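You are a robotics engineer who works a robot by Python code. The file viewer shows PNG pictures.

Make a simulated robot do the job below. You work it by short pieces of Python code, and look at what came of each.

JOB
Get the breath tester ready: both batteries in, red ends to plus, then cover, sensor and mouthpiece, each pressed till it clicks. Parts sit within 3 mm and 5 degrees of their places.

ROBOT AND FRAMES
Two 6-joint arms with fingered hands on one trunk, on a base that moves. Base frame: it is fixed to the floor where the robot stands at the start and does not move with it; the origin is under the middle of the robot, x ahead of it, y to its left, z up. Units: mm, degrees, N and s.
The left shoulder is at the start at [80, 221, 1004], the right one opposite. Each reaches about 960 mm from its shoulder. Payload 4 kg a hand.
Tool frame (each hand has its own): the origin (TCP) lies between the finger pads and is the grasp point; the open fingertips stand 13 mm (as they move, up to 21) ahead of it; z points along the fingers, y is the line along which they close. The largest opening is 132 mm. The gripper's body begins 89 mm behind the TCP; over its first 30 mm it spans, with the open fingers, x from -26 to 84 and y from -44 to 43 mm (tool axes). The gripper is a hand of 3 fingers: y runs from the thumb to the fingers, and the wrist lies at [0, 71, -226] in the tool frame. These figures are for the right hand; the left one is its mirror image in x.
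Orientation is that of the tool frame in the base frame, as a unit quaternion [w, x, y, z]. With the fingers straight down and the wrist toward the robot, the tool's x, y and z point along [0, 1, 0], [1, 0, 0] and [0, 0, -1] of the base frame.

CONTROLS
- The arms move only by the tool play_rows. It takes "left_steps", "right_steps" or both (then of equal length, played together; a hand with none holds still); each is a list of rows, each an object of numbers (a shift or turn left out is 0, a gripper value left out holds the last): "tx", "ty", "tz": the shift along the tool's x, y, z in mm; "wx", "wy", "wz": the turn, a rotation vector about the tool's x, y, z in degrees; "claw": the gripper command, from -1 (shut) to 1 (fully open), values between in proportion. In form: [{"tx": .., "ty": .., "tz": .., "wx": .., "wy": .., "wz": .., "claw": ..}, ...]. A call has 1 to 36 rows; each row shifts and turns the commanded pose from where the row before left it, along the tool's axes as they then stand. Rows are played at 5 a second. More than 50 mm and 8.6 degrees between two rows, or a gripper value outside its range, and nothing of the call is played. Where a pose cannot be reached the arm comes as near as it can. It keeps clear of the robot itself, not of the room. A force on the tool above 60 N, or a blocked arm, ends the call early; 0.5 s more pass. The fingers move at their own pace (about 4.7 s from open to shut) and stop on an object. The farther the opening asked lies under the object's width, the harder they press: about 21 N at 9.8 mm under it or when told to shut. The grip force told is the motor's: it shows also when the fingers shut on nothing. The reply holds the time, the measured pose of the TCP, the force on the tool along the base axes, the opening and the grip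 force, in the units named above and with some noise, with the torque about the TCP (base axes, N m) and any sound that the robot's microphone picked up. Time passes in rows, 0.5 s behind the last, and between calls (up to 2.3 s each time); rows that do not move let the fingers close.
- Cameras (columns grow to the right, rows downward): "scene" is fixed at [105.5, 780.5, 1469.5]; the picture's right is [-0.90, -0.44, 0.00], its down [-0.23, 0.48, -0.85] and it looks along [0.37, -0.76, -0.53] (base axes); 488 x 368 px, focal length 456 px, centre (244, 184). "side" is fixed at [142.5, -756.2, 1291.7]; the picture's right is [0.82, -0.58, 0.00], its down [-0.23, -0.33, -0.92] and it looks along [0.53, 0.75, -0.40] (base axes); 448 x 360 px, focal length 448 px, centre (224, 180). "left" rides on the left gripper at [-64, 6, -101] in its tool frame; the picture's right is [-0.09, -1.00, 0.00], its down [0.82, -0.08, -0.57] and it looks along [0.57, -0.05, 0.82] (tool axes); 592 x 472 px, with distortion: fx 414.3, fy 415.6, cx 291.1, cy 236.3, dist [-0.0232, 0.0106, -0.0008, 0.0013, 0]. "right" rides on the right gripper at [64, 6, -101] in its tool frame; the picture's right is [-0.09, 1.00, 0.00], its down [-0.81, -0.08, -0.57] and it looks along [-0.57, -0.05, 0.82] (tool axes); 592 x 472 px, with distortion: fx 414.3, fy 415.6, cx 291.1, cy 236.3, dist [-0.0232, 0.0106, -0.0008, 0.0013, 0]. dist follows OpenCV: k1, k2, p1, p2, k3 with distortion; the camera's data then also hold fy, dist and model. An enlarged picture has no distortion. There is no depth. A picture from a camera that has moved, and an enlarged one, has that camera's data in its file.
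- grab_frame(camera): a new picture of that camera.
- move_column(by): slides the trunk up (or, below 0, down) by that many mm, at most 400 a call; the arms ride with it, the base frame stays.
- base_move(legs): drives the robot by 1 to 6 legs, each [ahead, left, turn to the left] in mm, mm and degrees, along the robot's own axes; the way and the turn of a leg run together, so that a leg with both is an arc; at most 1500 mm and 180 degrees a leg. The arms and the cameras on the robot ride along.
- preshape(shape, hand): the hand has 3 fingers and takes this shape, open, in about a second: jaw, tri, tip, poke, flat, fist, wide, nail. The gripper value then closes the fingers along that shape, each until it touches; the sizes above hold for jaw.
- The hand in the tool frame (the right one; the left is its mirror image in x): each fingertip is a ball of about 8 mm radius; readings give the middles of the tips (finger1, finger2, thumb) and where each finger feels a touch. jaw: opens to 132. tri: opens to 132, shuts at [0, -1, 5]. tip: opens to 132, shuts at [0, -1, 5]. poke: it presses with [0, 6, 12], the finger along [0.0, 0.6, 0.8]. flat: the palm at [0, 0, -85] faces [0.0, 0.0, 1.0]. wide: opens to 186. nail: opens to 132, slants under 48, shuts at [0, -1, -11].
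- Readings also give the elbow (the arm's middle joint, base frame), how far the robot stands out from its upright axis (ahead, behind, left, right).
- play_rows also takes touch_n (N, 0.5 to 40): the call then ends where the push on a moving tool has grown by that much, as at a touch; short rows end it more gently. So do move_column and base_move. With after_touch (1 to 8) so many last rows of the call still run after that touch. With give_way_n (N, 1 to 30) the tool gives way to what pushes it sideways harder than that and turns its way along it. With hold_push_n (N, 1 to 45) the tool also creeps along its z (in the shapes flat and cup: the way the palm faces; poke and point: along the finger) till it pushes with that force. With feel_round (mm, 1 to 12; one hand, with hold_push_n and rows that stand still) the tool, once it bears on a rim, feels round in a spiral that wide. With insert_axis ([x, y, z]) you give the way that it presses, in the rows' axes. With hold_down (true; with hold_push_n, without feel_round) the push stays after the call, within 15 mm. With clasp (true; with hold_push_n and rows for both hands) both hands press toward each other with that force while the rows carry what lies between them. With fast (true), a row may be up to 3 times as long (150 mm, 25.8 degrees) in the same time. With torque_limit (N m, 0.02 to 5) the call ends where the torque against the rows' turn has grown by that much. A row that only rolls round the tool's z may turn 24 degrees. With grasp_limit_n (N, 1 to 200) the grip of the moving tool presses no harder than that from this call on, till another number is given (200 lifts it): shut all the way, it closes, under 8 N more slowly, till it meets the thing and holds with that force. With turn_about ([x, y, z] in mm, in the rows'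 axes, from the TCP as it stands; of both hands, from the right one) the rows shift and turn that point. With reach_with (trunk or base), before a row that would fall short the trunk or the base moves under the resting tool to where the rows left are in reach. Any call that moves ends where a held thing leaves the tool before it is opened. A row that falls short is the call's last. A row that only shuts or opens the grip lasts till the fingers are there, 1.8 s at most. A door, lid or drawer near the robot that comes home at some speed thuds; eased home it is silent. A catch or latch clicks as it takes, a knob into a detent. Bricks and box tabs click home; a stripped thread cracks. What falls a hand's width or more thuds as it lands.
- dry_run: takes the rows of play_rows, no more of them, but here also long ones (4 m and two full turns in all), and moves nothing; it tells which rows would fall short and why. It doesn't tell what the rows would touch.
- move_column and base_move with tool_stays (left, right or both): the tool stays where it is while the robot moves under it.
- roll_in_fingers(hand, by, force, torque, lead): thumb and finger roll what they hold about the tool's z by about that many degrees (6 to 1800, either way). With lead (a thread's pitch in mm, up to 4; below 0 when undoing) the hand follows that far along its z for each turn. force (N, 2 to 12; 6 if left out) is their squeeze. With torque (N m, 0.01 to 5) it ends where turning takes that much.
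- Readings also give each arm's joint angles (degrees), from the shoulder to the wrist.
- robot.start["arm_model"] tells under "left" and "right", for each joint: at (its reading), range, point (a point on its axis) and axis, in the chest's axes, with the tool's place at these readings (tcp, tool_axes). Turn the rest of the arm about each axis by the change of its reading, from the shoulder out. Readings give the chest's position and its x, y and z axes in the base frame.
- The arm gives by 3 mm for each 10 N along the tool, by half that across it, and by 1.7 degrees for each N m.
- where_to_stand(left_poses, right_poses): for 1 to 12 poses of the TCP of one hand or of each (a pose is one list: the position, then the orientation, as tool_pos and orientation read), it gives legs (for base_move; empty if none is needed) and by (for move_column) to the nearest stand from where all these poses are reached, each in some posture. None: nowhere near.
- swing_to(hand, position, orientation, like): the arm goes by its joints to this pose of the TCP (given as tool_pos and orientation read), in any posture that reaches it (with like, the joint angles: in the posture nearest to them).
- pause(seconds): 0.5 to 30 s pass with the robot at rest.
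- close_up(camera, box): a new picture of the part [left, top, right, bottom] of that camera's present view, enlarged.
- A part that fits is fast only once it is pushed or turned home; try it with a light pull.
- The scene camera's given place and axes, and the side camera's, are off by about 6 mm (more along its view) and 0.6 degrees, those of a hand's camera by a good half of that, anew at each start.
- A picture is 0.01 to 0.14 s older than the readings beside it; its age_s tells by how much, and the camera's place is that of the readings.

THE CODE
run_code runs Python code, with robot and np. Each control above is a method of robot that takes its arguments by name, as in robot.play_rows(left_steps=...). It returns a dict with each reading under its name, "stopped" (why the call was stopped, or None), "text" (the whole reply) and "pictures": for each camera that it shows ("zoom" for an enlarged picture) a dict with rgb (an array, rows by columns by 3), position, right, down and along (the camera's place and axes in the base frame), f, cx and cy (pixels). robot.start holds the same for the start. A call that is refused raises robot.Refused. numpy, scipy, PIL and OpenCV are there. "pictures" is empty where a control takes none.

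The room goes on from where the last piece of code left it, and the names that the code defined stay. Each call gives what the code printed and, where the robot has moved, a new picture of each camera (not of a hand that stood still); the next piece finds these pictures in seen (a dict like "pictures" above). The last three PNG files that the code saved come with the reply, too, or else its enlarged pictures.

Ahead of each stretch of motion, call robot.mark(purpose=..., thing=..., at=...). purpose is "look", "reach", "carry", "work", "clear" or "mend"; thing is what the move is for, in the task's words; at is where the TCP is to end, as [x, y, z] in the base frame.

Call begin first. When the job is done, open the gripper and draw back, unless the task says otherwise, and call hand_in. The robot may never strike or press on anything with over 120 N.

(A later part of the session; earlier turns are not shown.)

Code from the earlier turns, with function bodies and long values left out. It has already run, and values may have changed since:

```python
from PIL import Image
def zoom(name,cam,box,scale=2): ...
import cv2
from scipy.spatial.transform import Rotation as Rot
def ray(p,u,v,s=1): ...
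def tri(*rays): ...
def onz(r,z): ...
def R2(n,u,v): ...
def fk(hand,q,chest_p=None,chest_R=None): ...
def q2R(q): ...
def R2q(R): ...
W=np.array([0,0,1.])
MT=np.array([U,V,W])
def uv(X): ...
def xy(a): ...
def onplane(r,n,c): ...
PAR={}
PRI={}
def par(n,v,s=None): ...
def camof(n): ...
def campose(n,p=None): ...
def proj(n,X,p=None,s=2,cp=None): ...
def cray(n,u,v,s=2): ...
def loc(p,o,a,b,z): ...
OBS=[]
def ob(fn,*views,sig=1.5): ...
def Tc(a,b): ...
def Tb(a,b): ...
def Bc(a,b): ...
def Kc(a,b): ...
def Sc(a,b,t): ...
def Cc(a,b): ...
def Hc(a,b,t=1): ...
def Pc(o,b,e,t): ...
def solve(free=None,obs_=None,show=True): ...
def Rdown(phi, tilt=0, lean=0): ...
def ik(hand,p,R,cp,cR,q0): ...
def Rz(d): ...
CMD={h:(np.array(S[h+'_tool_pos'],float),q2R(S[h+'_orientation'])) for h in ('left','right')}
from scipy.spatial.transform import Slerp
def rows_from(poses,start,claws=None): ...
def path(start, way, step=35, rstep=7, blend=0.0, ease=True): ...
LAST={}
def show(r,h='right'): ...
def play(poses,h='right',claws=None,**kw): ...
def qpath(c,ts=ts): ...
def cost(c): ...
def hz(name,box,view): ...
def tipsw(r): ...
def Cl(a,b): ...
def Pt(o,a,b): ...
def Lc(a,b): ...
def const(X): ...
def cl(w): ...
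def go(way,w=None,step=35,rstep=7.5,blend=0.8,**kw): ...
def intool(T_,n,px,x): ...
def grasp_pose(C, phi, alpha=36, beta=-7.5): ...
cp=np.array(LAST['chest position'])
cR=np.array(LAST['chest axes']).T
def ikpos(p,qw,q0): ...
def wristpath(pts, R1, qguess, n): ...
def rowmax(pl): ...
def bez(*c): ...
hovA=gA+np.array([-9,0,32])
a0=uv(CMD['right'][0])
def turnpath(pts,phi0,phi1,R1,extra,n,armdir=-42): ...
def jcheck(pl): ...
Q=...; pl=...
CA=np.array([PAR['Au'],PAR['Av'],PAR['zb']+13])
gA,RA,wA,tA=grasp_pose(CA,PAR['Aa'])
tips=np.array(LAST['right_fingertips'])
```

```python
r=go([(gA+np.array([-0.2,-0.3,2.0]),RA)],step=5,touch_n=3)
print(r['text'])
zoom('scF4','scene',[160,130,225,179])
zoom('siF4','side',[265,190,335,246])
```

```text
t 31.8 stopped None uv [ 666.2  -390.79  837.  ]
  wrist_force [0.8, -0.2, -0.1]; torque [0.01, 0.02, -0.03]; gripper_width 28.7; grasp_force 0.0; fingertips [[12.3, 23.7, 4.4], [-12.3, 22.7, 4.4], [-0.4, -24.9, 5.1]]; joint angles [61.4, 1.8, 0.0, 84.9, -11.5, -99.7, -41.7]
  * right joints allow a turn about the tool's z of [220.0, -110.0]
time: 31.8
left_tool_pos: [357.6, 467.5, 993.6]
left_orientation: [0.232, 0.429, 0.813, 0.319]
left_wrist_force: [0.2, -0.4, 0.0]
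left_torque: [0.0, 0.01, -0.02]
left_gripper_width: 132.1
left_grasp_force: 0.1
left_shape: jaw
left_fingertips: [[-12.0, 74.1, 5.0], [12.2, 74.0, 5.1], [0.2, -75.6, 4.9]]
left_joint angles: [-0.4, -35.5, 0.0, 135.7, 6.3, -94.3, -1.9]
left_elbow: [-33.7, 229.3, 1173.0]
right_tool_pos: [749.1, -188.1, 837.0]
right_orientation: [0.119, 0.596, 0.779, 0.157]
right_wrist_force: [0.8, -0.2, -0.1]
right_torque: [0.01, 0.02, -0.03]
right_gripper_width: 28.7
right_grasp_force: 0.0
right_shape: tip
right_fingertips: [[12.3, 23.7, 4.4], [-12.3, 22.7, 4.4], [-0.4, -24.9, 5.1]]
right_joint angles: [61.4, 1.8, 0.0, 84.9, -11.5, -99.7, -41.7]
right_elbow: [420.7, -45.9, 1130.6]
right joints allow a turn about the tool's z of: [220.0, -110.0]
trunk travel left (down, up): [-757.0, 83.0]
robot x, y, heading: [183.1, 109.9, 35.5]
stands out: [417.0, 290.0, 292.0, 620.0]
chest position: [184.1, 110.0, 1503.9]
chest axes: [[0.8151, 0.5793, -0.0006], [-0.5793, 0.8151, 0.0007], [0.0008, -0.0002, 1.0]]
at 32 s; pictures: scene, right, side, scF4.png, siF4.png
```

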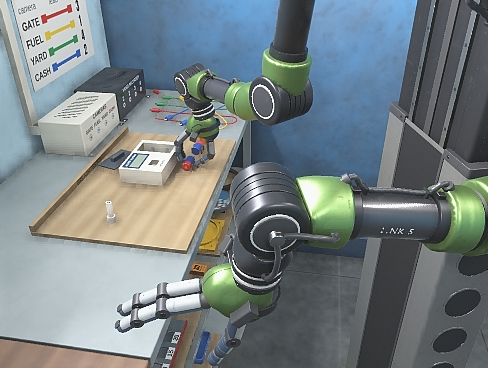

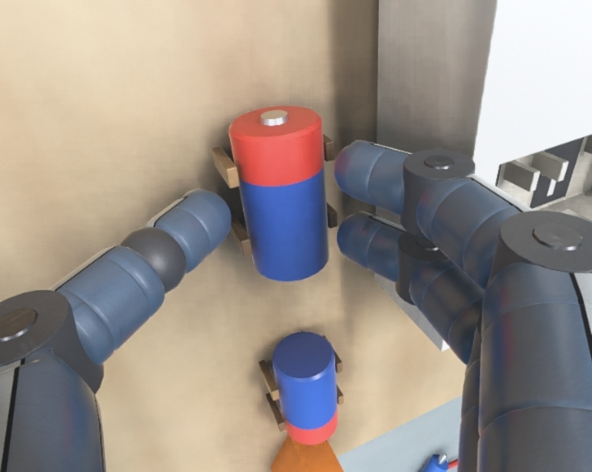

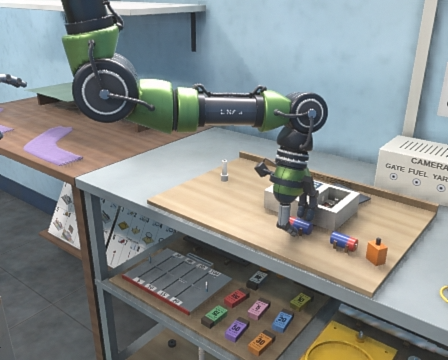

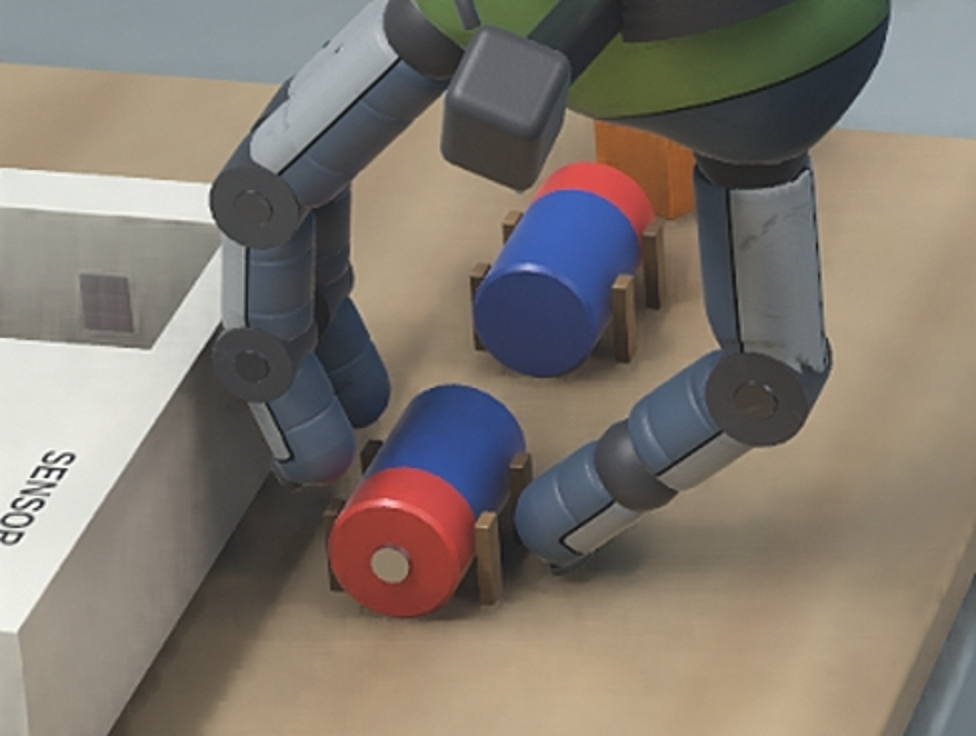

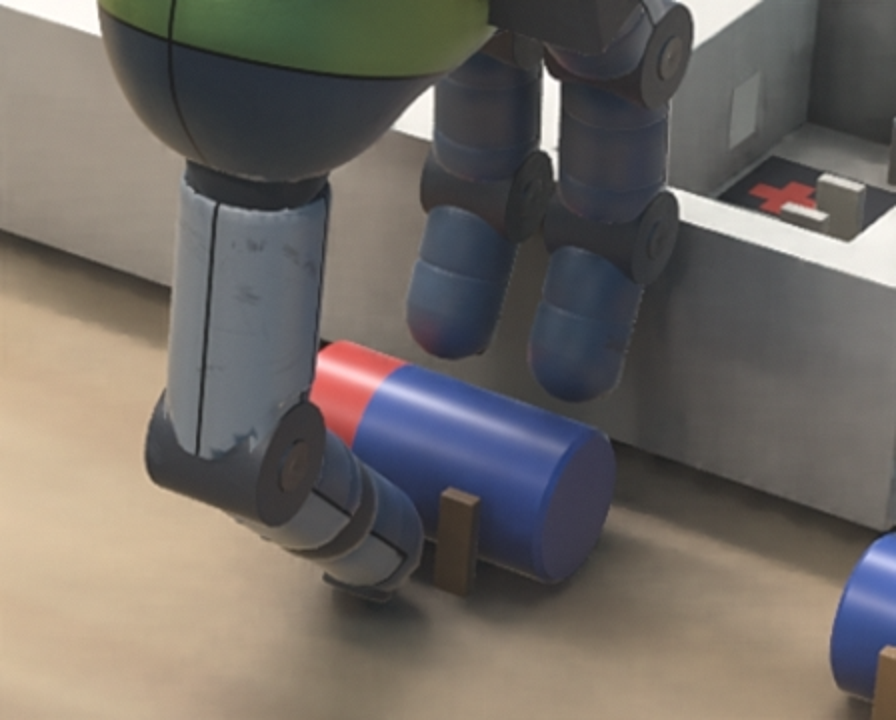

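```python
pl=[(xy(gA+np.array([-0.4,0,1.2])),RA),(xy(gA+np.array([-0.5,0.2,0.0])),RA)]
pl+= [pl[-1]]*2
r=play(pl,claws=[cl(26.5),cl(26.5),cl(26.5),-1],grasp_limit_n=10)
print(r['text'])
zoom('scF4','scene',[160,130,225,179])
hz('h4a',[170,90,420,290],'v4')
```

```text
t 33.5 stopped None uv [ 664.78 -389.23  834.6 ]
  wrist_force [1.5, 1.3, 0.6]; torque [-0.03, 0.0, -0.03]; gripper_width 22.2; grasp_force 10.3; fingertips [[11.8, 17.8, 4.8], [-12.1, 17.4, 5.2], [0.3, -18.5, 3.1]]; joint angles [61.3, 1.7, 0.0, 84.7, -11.4, -99.4, -41.5]
  * left_mean force [-0.01, 0.15, -0.15]
  * right_mean force [1.13, 0.31, 0.61]
  * right_touch [[11.3, 13.5, 8.2], [-11.8, 13.6, 7.6], [0.1, -12.5, 5.8]]
  * right joints allow a turn about the tool's z of [220.0, -110.0]
time: 33.5
left_tool_pos: [356.3, 468.0, 993.2]
left_orientation: [0.232, 0.429, 0.813, 0.319]
left_wrist_force: [0.4, 0.7, 0.4]
left_mean force: [-0.01, 0.15, -0.15]
left_torque: [0.01, 0.04, 0.0]
left_gripper_width: 132.1
left_grasp_force: 0.1
left_shape: jaw
left_fingertips: [[-12.0, 74.1, 5.0], [12.2, 74.0, 5.1], [0.2, -75.6, 4.9]]
left_joint angles: [-0.4, -35.5, 0.0, 135.7, 6.3, -94.3, -1.9]
left_elbow: [-33.7, 229.3, 1173.0]
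right_tool_pos: [747.3, -187.0, 834.6]
right_orientation: [0.119, 0.596, 0.779, 0.157]
right_wrist_force: [1.5, 1.3, 0.6]
right_mean force: [1.13, 0.31, 0.61]
right_torque: [-0.03, 0.0, -0.03]
right_gripper_width: 22.2
right_grasp_force: 10.3
right_shape: tip
right_fingertips: [[11.8, 17.8, 4.8], [-12.1, 17.4, 5.2], [0.3, -18.5, 3.1]]
right_touch: [[11.3, 13.5, 8.2], [-11.8, 13.6, 7.6], [0.1, -12.5, 5.8]]
right_joint angles: [61.3, 1.7, 0.0, 84.7, -11.4, -99.4, -41.5]
right_elbow: [420.7, -41.4, 1131.4]
right joints allow a turn about the tool's z of: [220.0, -110.0]
trunk travel left (down, up): [-757.0, 83.0]
robot x, y, heading: [183.2, 109.9, 35.5]
stands out: [417.0, 290.0, 292.0, 618.0]
chest position: [184.4, 110.1, 1503.9]
chest axes: [[0.8151, 0.5794, -0.0008], [-0.5794, 0.8151, 0.0007], [0.0011, -0.0002, 1.0]]
h4a [ 698.9 -133.9  931. ] [0.4072, -0.4841, -0.7745] 977.2 287.1 347.3 None
at 34 s; pictures: scene, right, side, scF4.png, h4a.png
```

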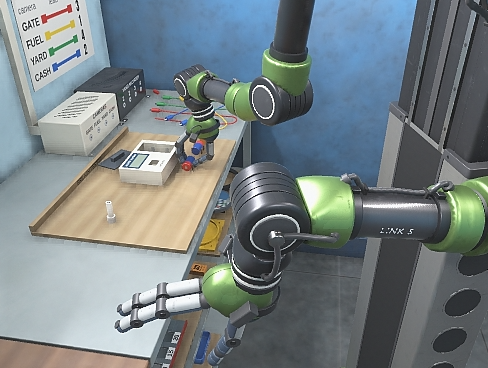

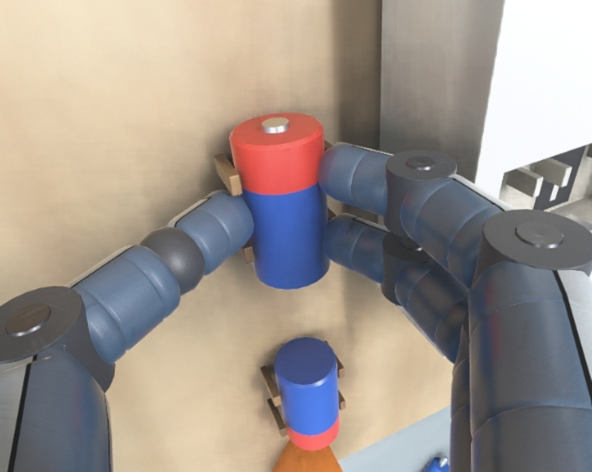

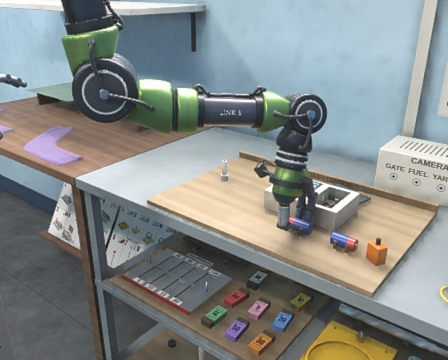

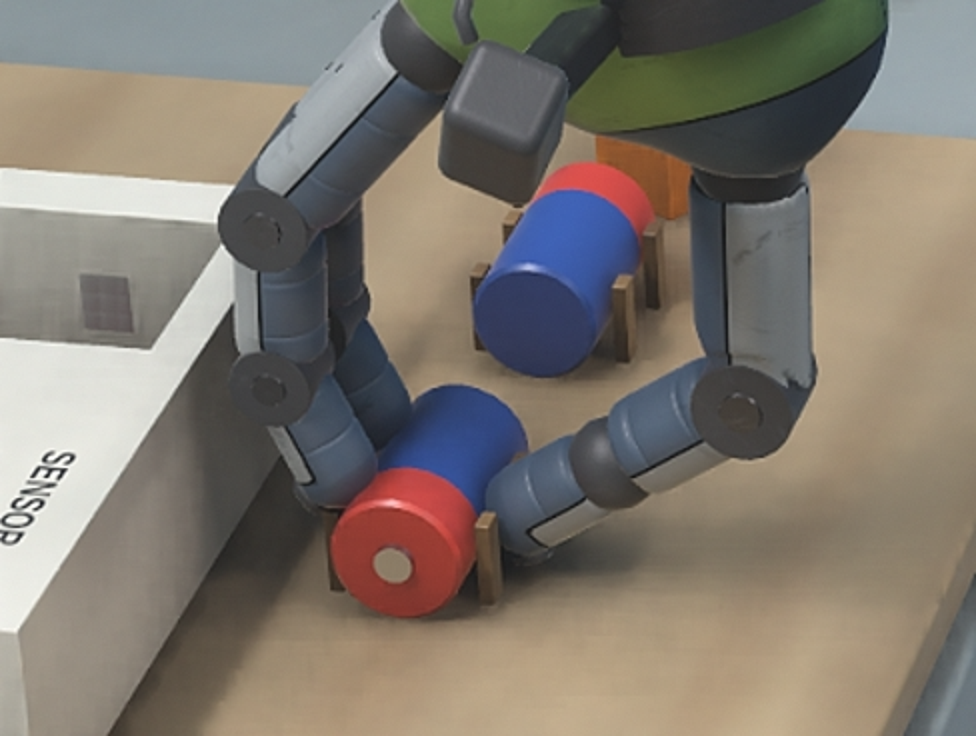

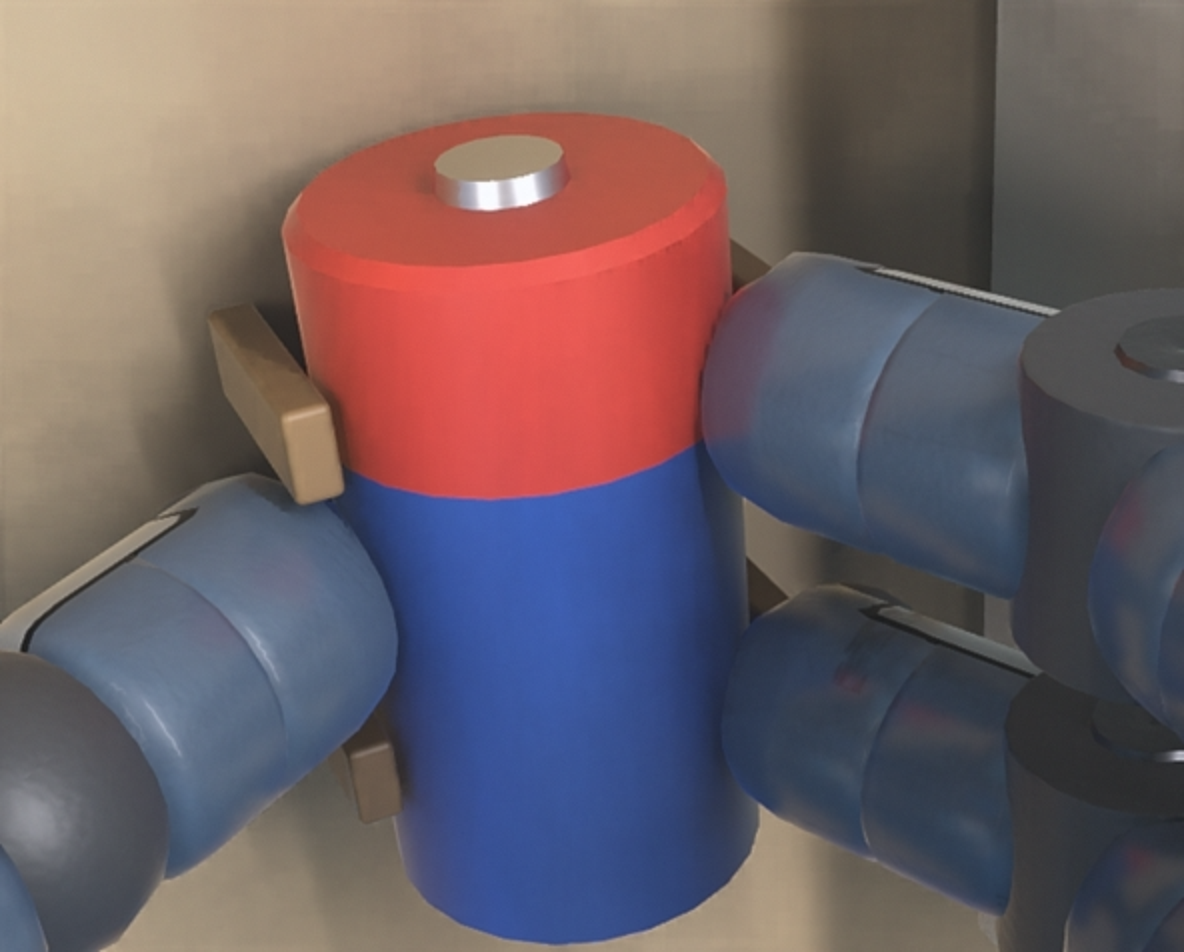

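```python
G4=dict(LAST)
def slotc(s): return uv(loc(PAR,'T',s*PAR['slot'],PAR['Bv'],PAR['zb']+PAR['Th']-PAR['Bd']+13))
print(slotc(1),slotc(-1))
robot.mark(purpose='carry',thing='first battery',at=list(map(float,xy(slotc(1)+np.array([-4,0,21])))))
r=go([(gA+np.array([-0.5,0.2,12]),RA)],step=4)
hz('h5a',[170,90,420,290],'v5')
```

```text
[ 790.26 -408.03  839.93] [ 746.39 -407.6   839.93]
t 34.7 stopped None uv [ 665.88 -388.3   845.7 ]
  wrist_force [-0.2, -0.3, 0.0]; torque [-0.01, 0.01, -0.03]; gripper_width 21.4; grasp_force 10.1; fingertips [[11.8, 17.8, 4.8], [-12.1, 17.4, 5.2], [0.3, -18.5, 3.1]]; joint angles [61.1, 1.5, 0.0, 86.9, -11.5, -101.3, -41.8]
  * right_touch [[11.8, 12.9, 6.6], [-12.2, 11.8, 7.3], [-0.5, -12.4, 5.7]]
  * right joints allow a turn about the tool's z of [220.0, -120.0]
h5a [ 698.1 -132.9  942.4] [0.4064, -0.4832, -0.7755] 977.2 287.1 347.3 None
at 35 s; pictures: scene, right, side, h5a.png
```

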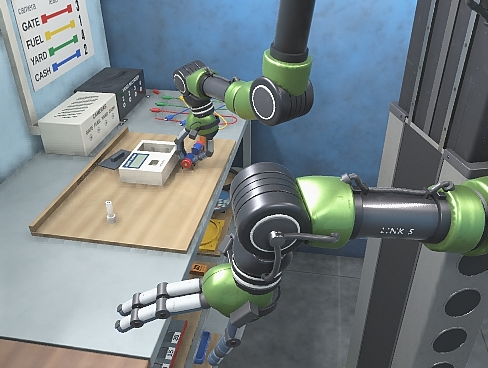

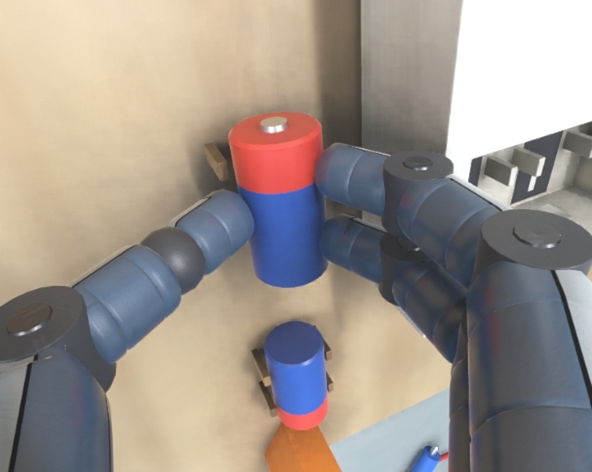

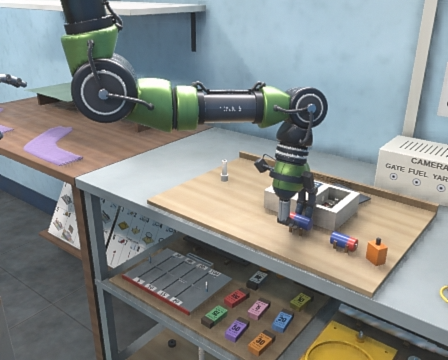

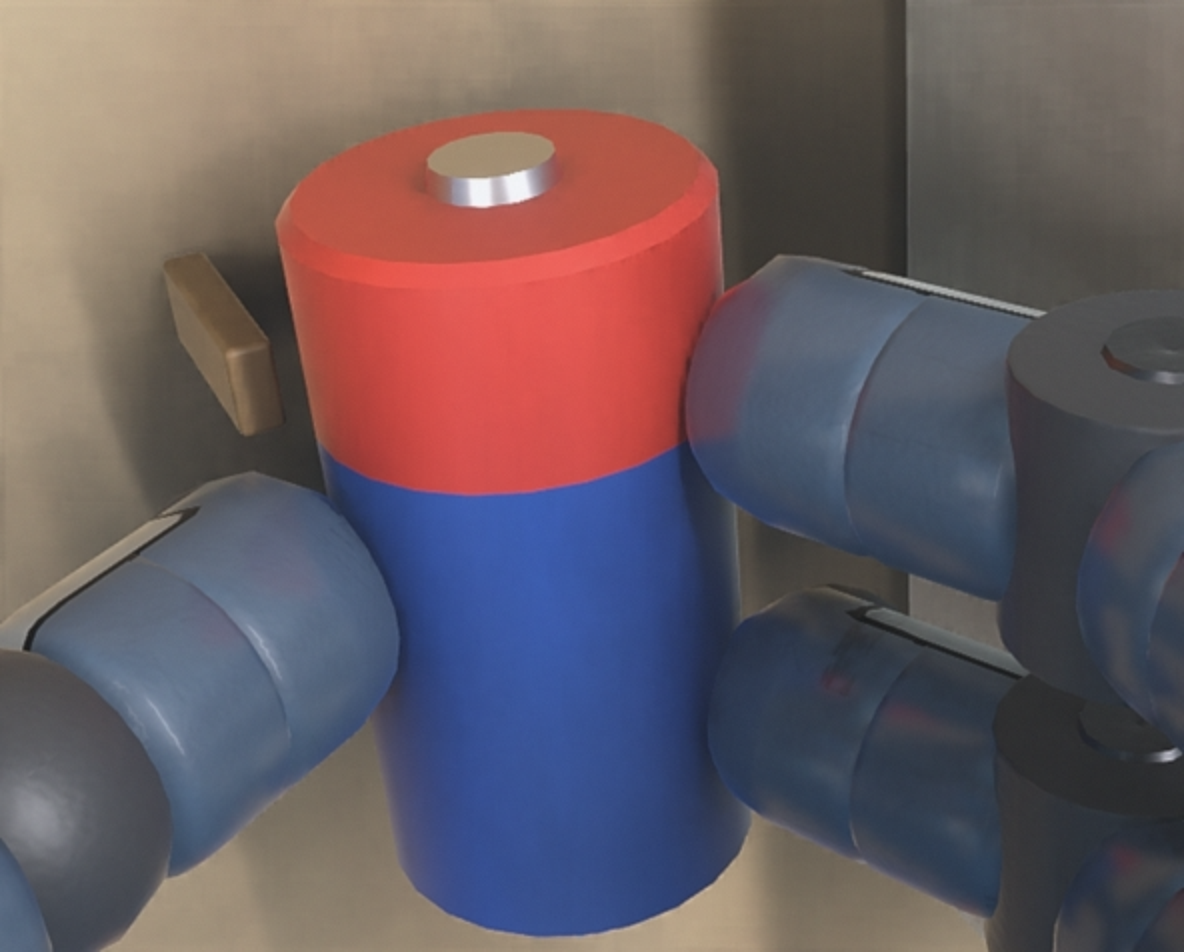

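```python
def pose(r): return np.array(r['right_tool_pos'],float),q2R(r['right_orientation'])
p4,R4=pose(G4); inA=R4.T@(xy(CA)-p4)+np.array([0,-0.8,0.3]); print(inA)
RP=Rdown(PAR['Ta'],-22)
sA=slotc(1)+np.array([0,-0.6,0])
hov=uv(xy(sA+np.array([0,0,38]))-RP@inA); print(hov)
r=go([([665,-390,900],RA),(hov+np.array([-12,0,12]),RP),(hov,RP)],step=17,blend=1.0)
hz('h6a',[130,20,460,283],'v6')
zoom('scF6','scene',[115,120,185,173])
zoom('siF6','side',[296,160,366,216])
print(proj('h6a',[f(PAR) for f in (Bc(1,1),Bc(1,-1),Bc(-1,1),Cl(1,-1),Cl(-1,1))]))
```

```text
[-0.43 -0.25 10.13]
[ 786.7  -408.16  887.42]
t 37.6 stopped None uv [ 789.81 -408.8   888.1 ]
  wrist_force [-1.0, 1.3, -0.7]; torque [0.0, -0.01, 0.03]; gripper_width 21.6; grasp_force 10.3; fingertips [[11.5, 16.4, 4.9], [-12.1, 17.4, 5.2], [0.3, -18.5, 3.1]]; joint angles [53.3, 18.8, 0.0, 71.4, -10.0, -105.1, -34.9]
  * right_touch [[12.8, 12.4, 5.8], [-12.3, 11.5, 6.6], [0.1, -12.5, 6.5]]
  * right joints allow a turn about the tool's z of [210.0, -130.0]
h6a [ 822.2 -117.7  984.6] [0.4036, -0.4791, -0.7795] 737.8 289.6 389.8 None
[[ 708.    229.06]
 [ 730.96  725.15]
 [-527.31  495.71]
 [ 262.72  534.99]
 [ 125.22  569.91]]
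at 38 s; pictures: scene, right, side, h6a.png, scF6.png, siF6.png
```

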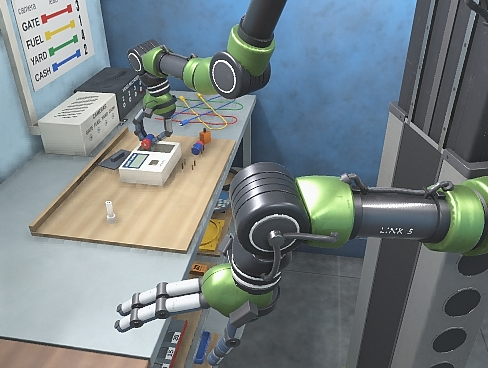

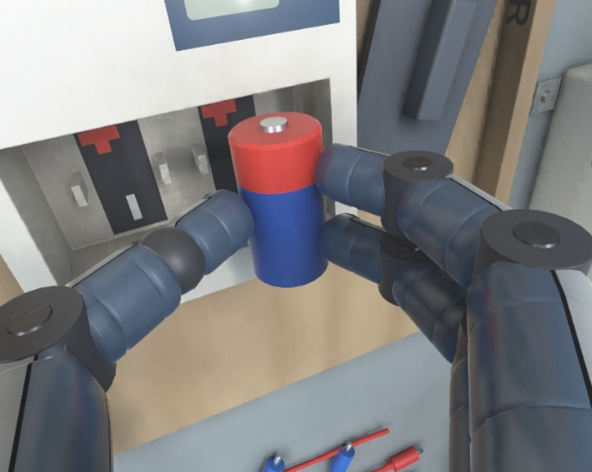

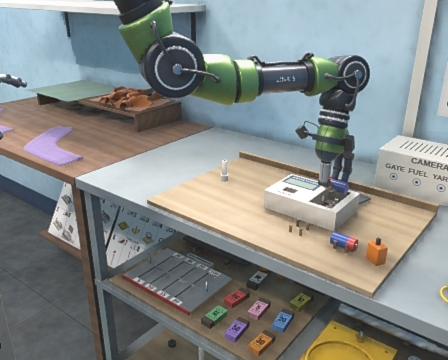

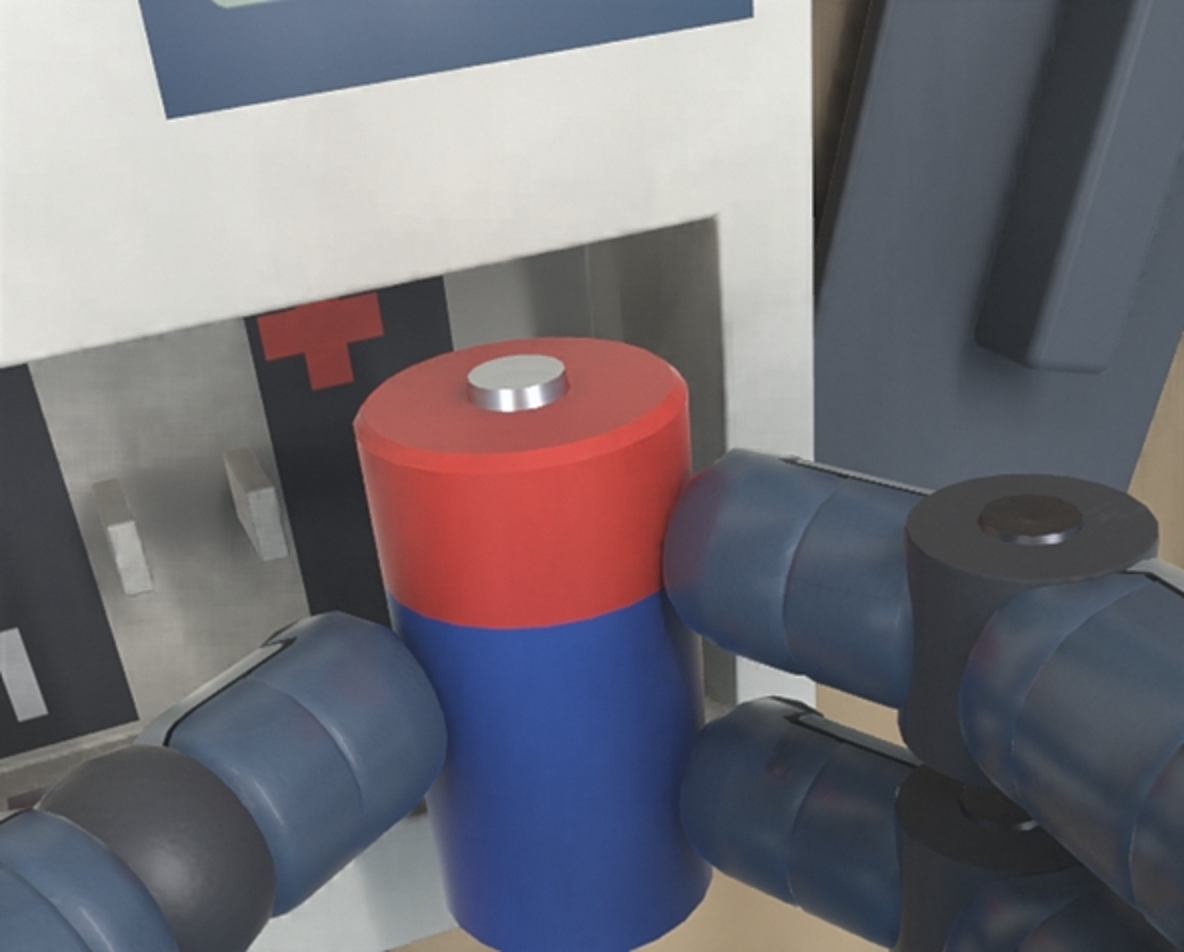

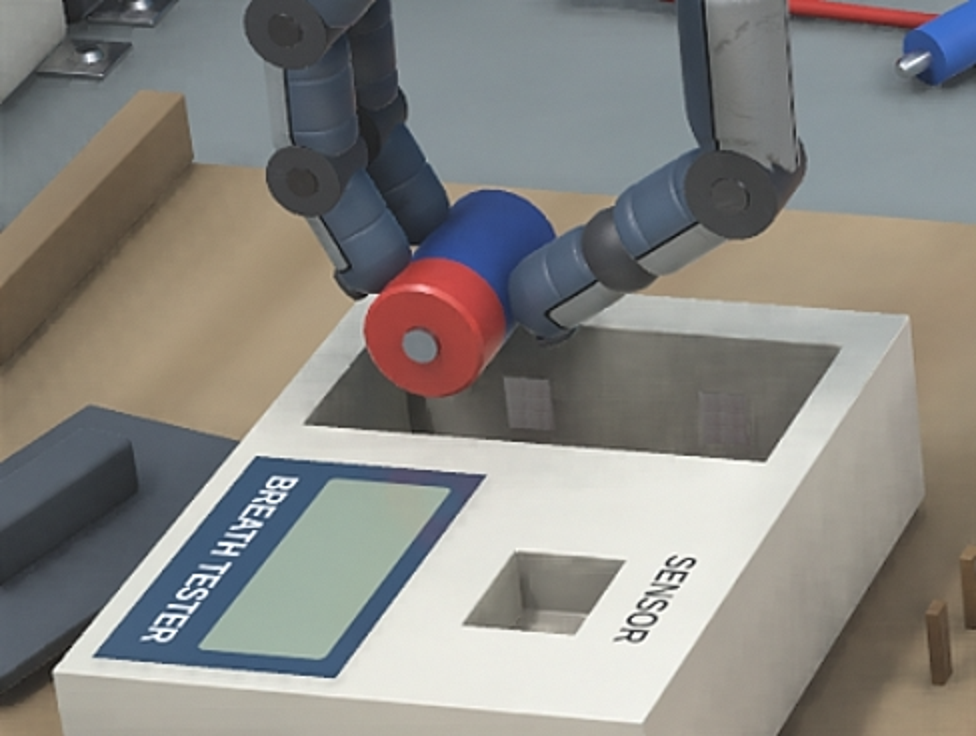

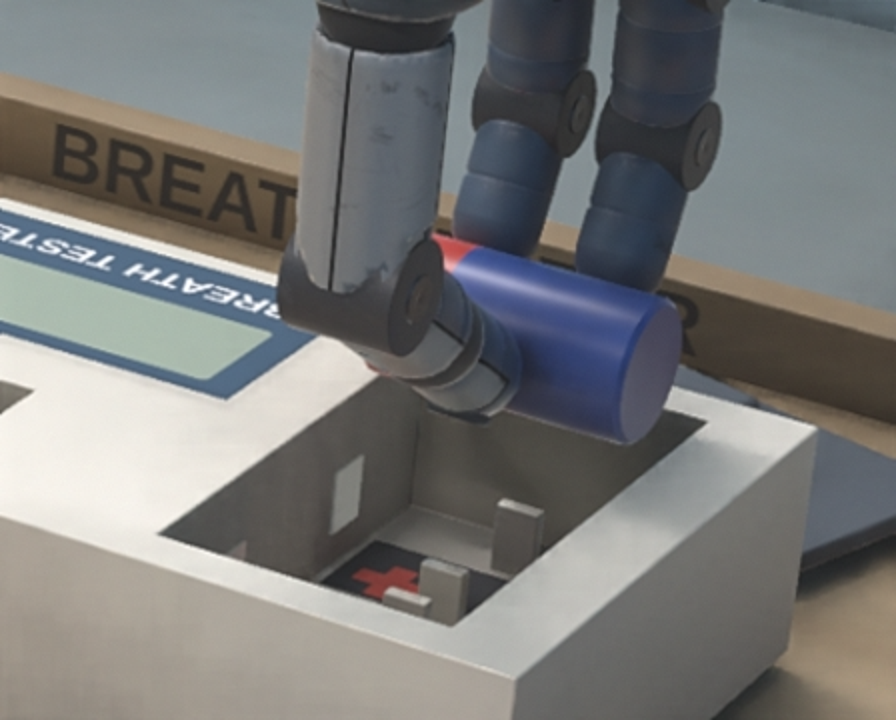

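```python
r=robot.pause(seconds=0.8); show(r); G7=dict(r)
hz('h7a',[130,20,460,283],'v7')
zoom('scF7','scene',[115,120,185,173])
zoom('siF7','side',[296,160,366,216])
print(proj('h7a',[f(PAR) for f in (Bc(1,1),Lc(-1,-1),Lc(1,-1),Cl(1,-1),Cl(-1,1))]))
```

```text
t 38.4 stopped None uv [ 789.75 -409.    888.  ]
  wrist_force [-0.5, 0.1, -0.9]; torque [0.0, -0.01, 0.04]; gripper_width 21.6; grasp_force 10.1; fingertips [[11.5, 16.4, 4.9], [-12.1, 17.4, 5.2], [0.3, -18.5, 3.1]]; joint angles [53.3, 18.9, 0.0, 71.4, -10.0, -105.1, -34.9]
  * left_mean force [-0.33, 0.08, -0.21]
  * right_mean force [-0.37, -0.18, -0.51]
  * right_touch [[11.5, 11.7, 5.8], [-11.7, 11.7, 7.2], [-0.2, -12.2, 5.5]]
h7a [ 822.3 -117.9  984.6] [0.4031, -0.4792, -0.7797] 737.8 289.6 389.8 None
[[708.51 226.64]
 [157.23 130.92]
 [745.58  26.7 ]
 [262.83 533.07]
 [125.21 567.93]]
at 38 s; pictures: scene, side, h7a.png, scF7.png, siF7.png
```

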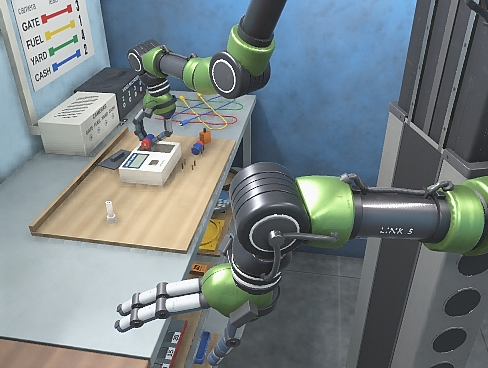

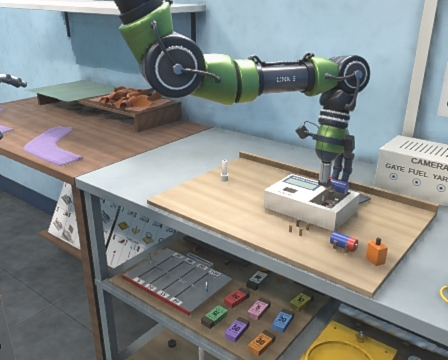

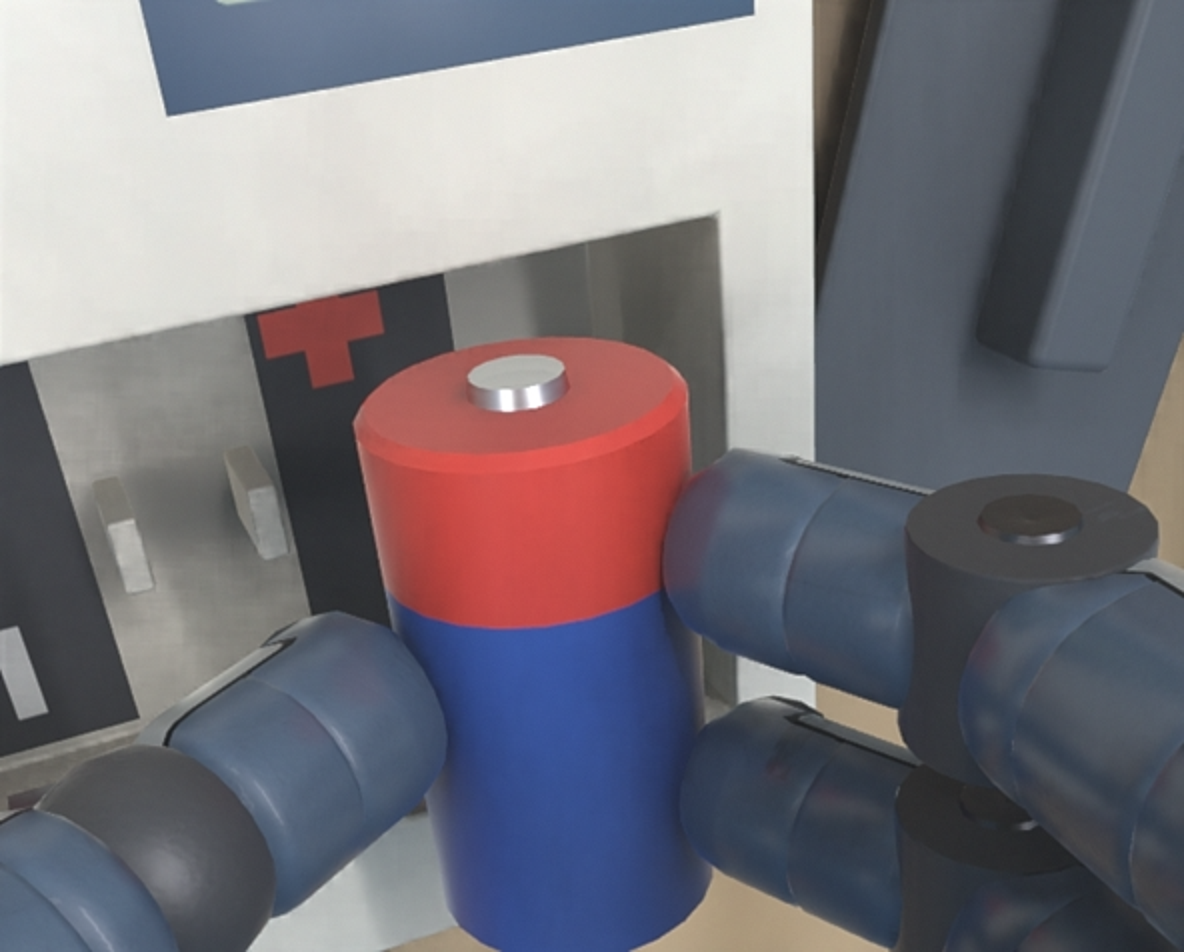

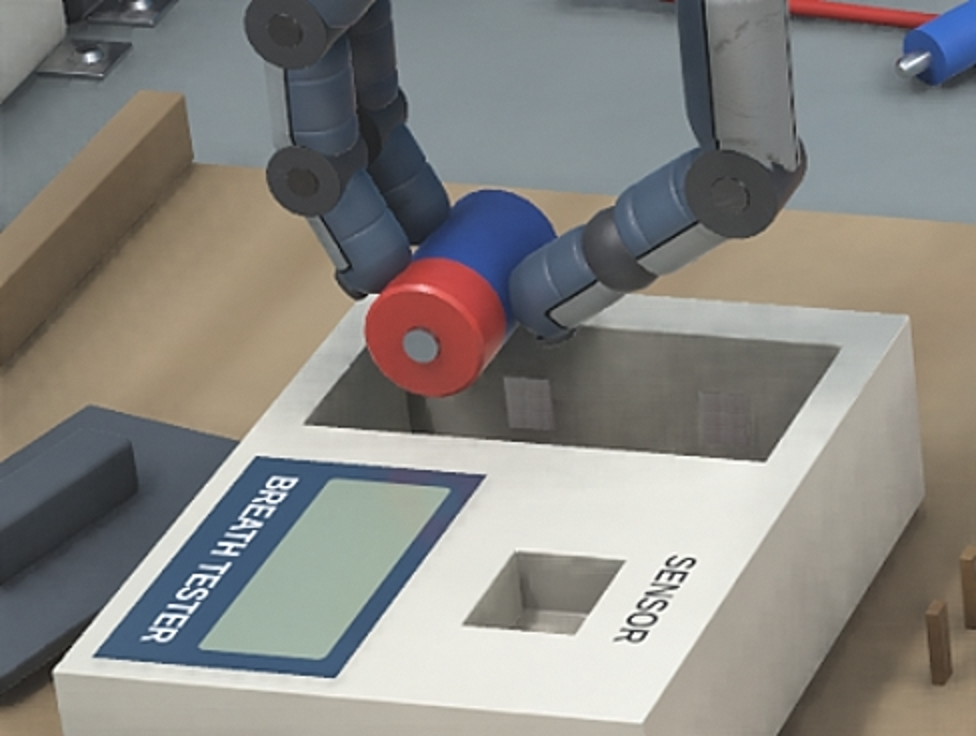

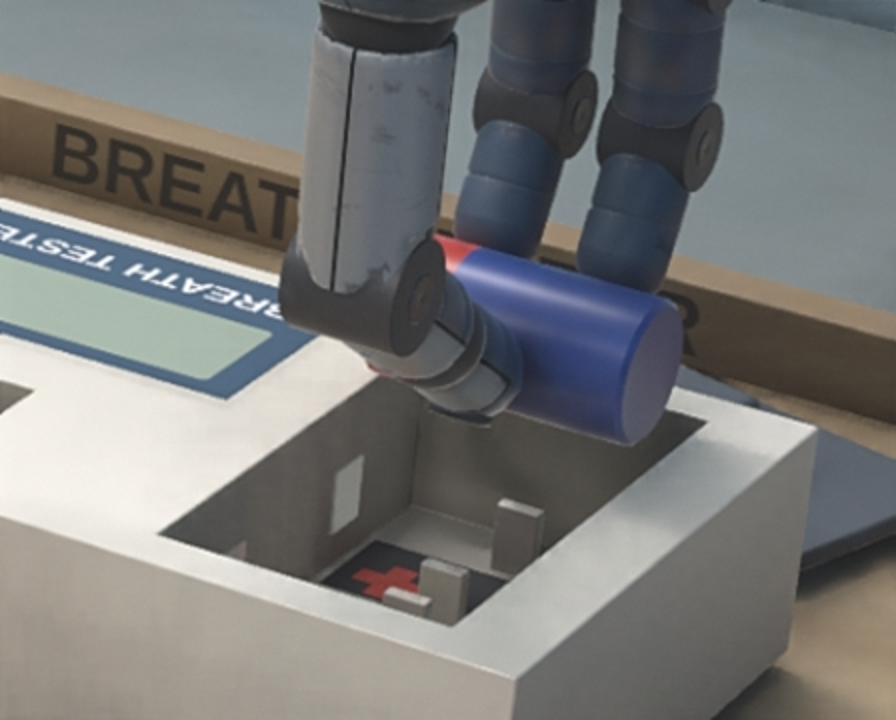

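```python
def pnp(view,ol,show=False):
    for i in range(3): PRI[f'{view}_t{i}']=(0,1.2); PRI[f'{view}_r{i}']=(0,.2)
    o=[(n,f,np.array([u,v],float),1.5) for f,n,u,v in ol]
    solve([f'{view}_{k}{i}' for k in 'tr' for i in range(3)],o); OBS.extend(o)
def inT(X):
    a=uv(X); t=np.radians(PAR['Ta']); d=a[:2]-[PAR['Tu'],PAR['Tv']]
    return np.array([d[0]*np.cos(t)+d[1]*np.sin(t),-d[0]*np.sin(t)+d[1]*np.cos(t)-PAR['Bv'],a[2]-PAR['zb']-PAR['Th']])
pnp('v7',[(Bc(1,1),'h7a',719,212),(Lc(-1,-1),'h7a',167,116),(Lc(1,-1),'h7a',755,14),(Cl(1,-1),'h7a',268,521),(Cl(-1,1),'h7a',130,555)])
X,e=tri(cray('h7a',516,372),cray('scF7',420,346)); print('nub',inT(X),e)
print('blue end',inT(onz(cray('siF7',654,372),X[2])))
def overlay(n,curves,name='ov.png'):
    im=np.array(Image.open(n+'.png').convert('RGB'))
    for c in curves: cv2.polylines(im,[np.round((proj(n,c)-.5)*16).astype(np.int32)],False,(0,255,0),1,cv2.LINE_AA,4)
    Image.fromarray(im).save(name)
def circ(c,ax,r):
    ax=ax/np.linalg.norm(ax); a=np.cross(ax,[.3,.1,.9]); a/=np.linalg.norm(a); b=np.cross(ax,a); t=np.linspace(0,2*np.pi,61)[:,None]
    return c+r*(a*np.cos(t)+b*np.sin(t))
ax=pose(G7)[1][:,0]; print(uv(ax))
def batcurves(X,ax): return [circ(X,ax,3.6),circ(X-1.5*ax,ax,12),circ(X-2.5*ax,ax,13),circ(X-49.9*ax,ax,13),circ(X-50.9*ax,ax,12)]
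overlay('h7a',batcurves(X,ax),'ov1.png'); overlay('siF7',batcurves(X,ax),'ov2.png')
hz('h7b',[340,0,560,175],'v7')
print([(a,b,t,proj('h7b',Hc(a,b,t)(PAR))[0]) for a in (1,-1) for b in (-1,) for t in (0,1)])
```

```text
rms 0.7563145014175701
v7_t0=-0.85±0.42; v7_t1=0.73±0.43; v7_t2=0.13±0.27; v7_r0=-0.15±0.17; v7_r1=0.08±0.15; v7_r2=-0.11±0.12
nub [23.19 23.63 18.89] [0.1, 0.1]
blue end [ 23.25 -26.56  18.89]
[0.01 1.   0.  ]
h7b [ 822.3 -117.9  984.6] [0.4031, -0.4792, -0.7797] 1104.7 -130.5 636.0 None
[(1, -1, 0, array([427.52, 622.19])), (1, -1, 1, array([527.9 , 666.03])), (-1, -1, 0, array([324.46, 615.34])), (-1, -1, 1, array([421.35, 659.88]))]
at 38 s; pictures: ov1.png, ov2.png, h7b.png
```

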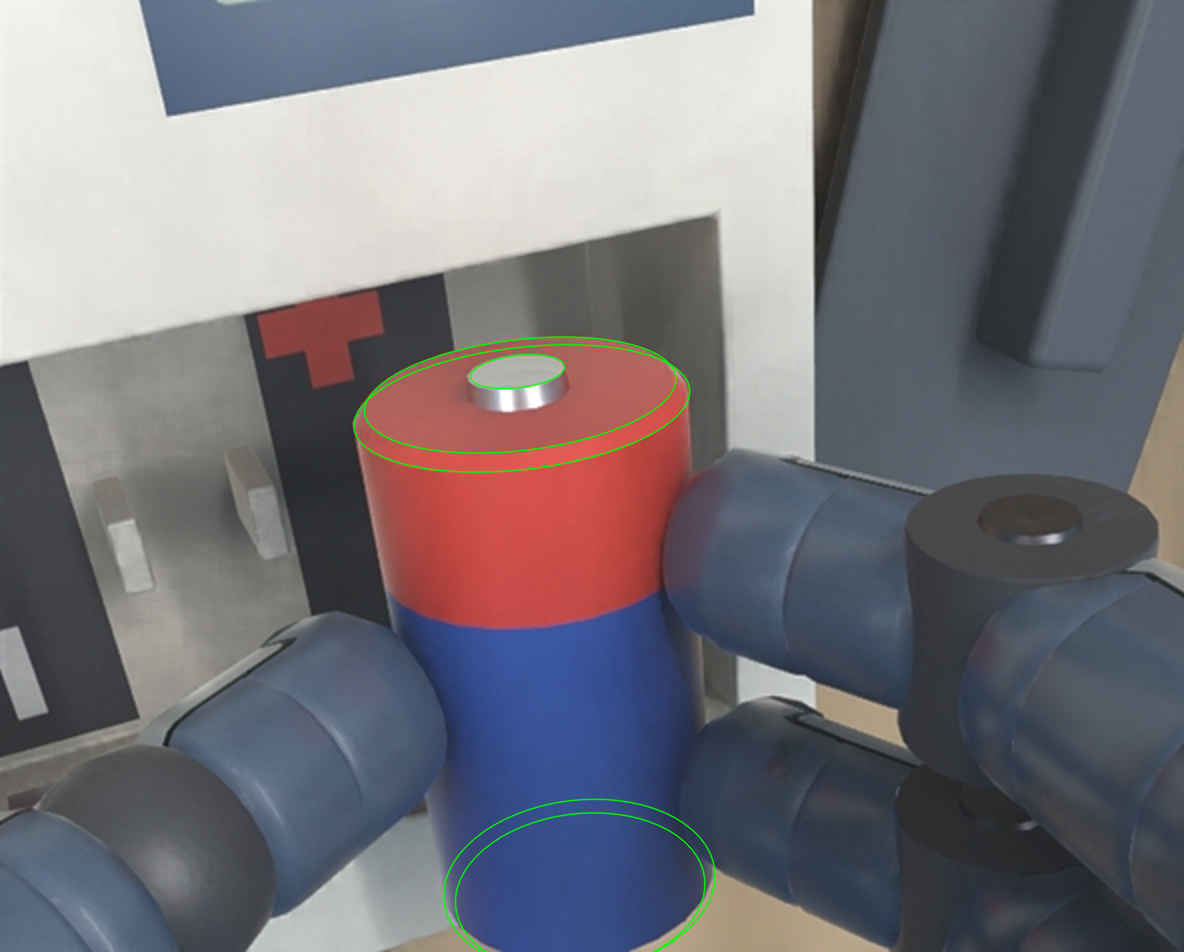

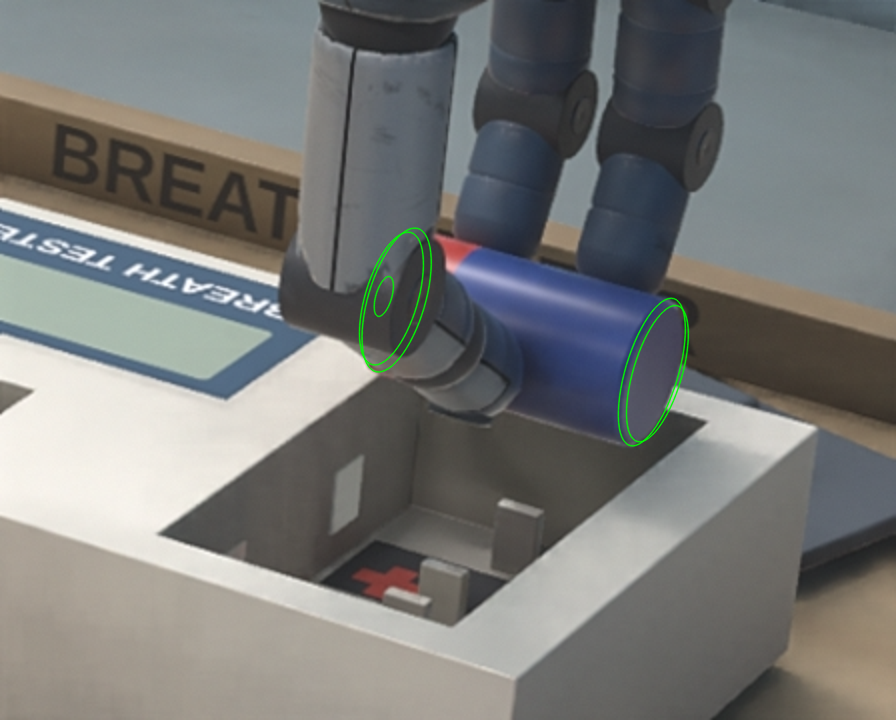

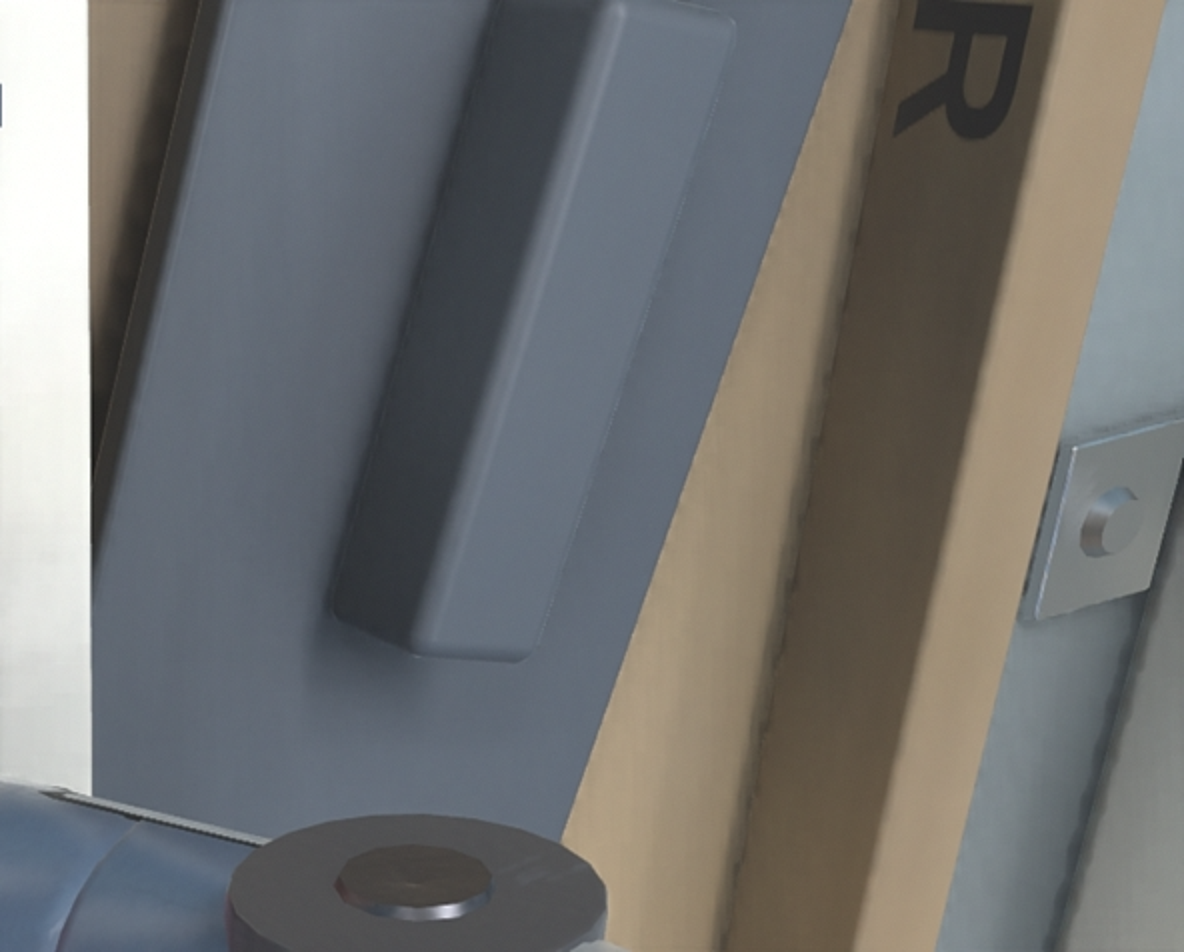

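```python
ob(Hc(-1,-1),('h7b',416,657),sig=4);ob(Hc(1,-1),('h7b',530,664),sig=4);ob(Hc(1,1),('h7b',741,18),sig=4);ob(Hc(-1,-1,0),('h7b',330,615),sig=5)
def here(): return uv(CMD['right'][0])
def rel(*ds,R=None,**kw):
    a=here(); R=CMD['right'][1] if R is None else R
    return go([(a+np.array(d,float),R) for d in ds],**kw)
o7,Rc7=campose('h7a'); nubcam=Rc7.T@(X-o7)
r=rel([-1.6,1.7,-4],[-1.6,1.7,-12],step=4,blend=0.3,touch_n=3)
hz('h8a',[130,20,460,283],'v8')
zoom('scF8','scene',[115,120,185,173])
zoom('siF8','side',[296,160,366,216])
print(proj('h8a',[f(PAR) for f in (Bc(1,1),Lc(-1,-1),Lc(1,-1),Cl(1,-1),Cl(-1,1))]))
```

```text
t 39.9 stopped None uv [ 786.43 -405.73  873.9 ]
  wrist_force [0.1, 0.1, -0.5]; torque [0.01, 0.0, -0.01]; gripper_width 21.5; grasp_force 10.3; fingertips [[11.5, 16.4, 4.9], [-12.1, 17.4, 5.2], [0.3, -18.5, 3.1]]; joint angles [53.2, 18.7, 0.0, 69.3, -9.9, -102.9, -34.4]
  * right_touch [[12.4, 12.1, 6.2], [-12.0, 12.4, 7.1], [0.3, -11.6, 6.3]]
  * right joints allow a turn about the tool's z of [210.0, -130.0]
h8a [ 821.  -116.1  971.4] [0.4027, -0.4797, -0.7796] 737.8 289.6 389.8 None
[[788.55 281.73]
 [205.75 189.6 ]
 [834.2   70.27]
 [304.35 599.87]
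 [159.06 638.8 ]]
at 40 s; pictures: scene, right, side, h8a.png, scF8.png, siF8.png
```

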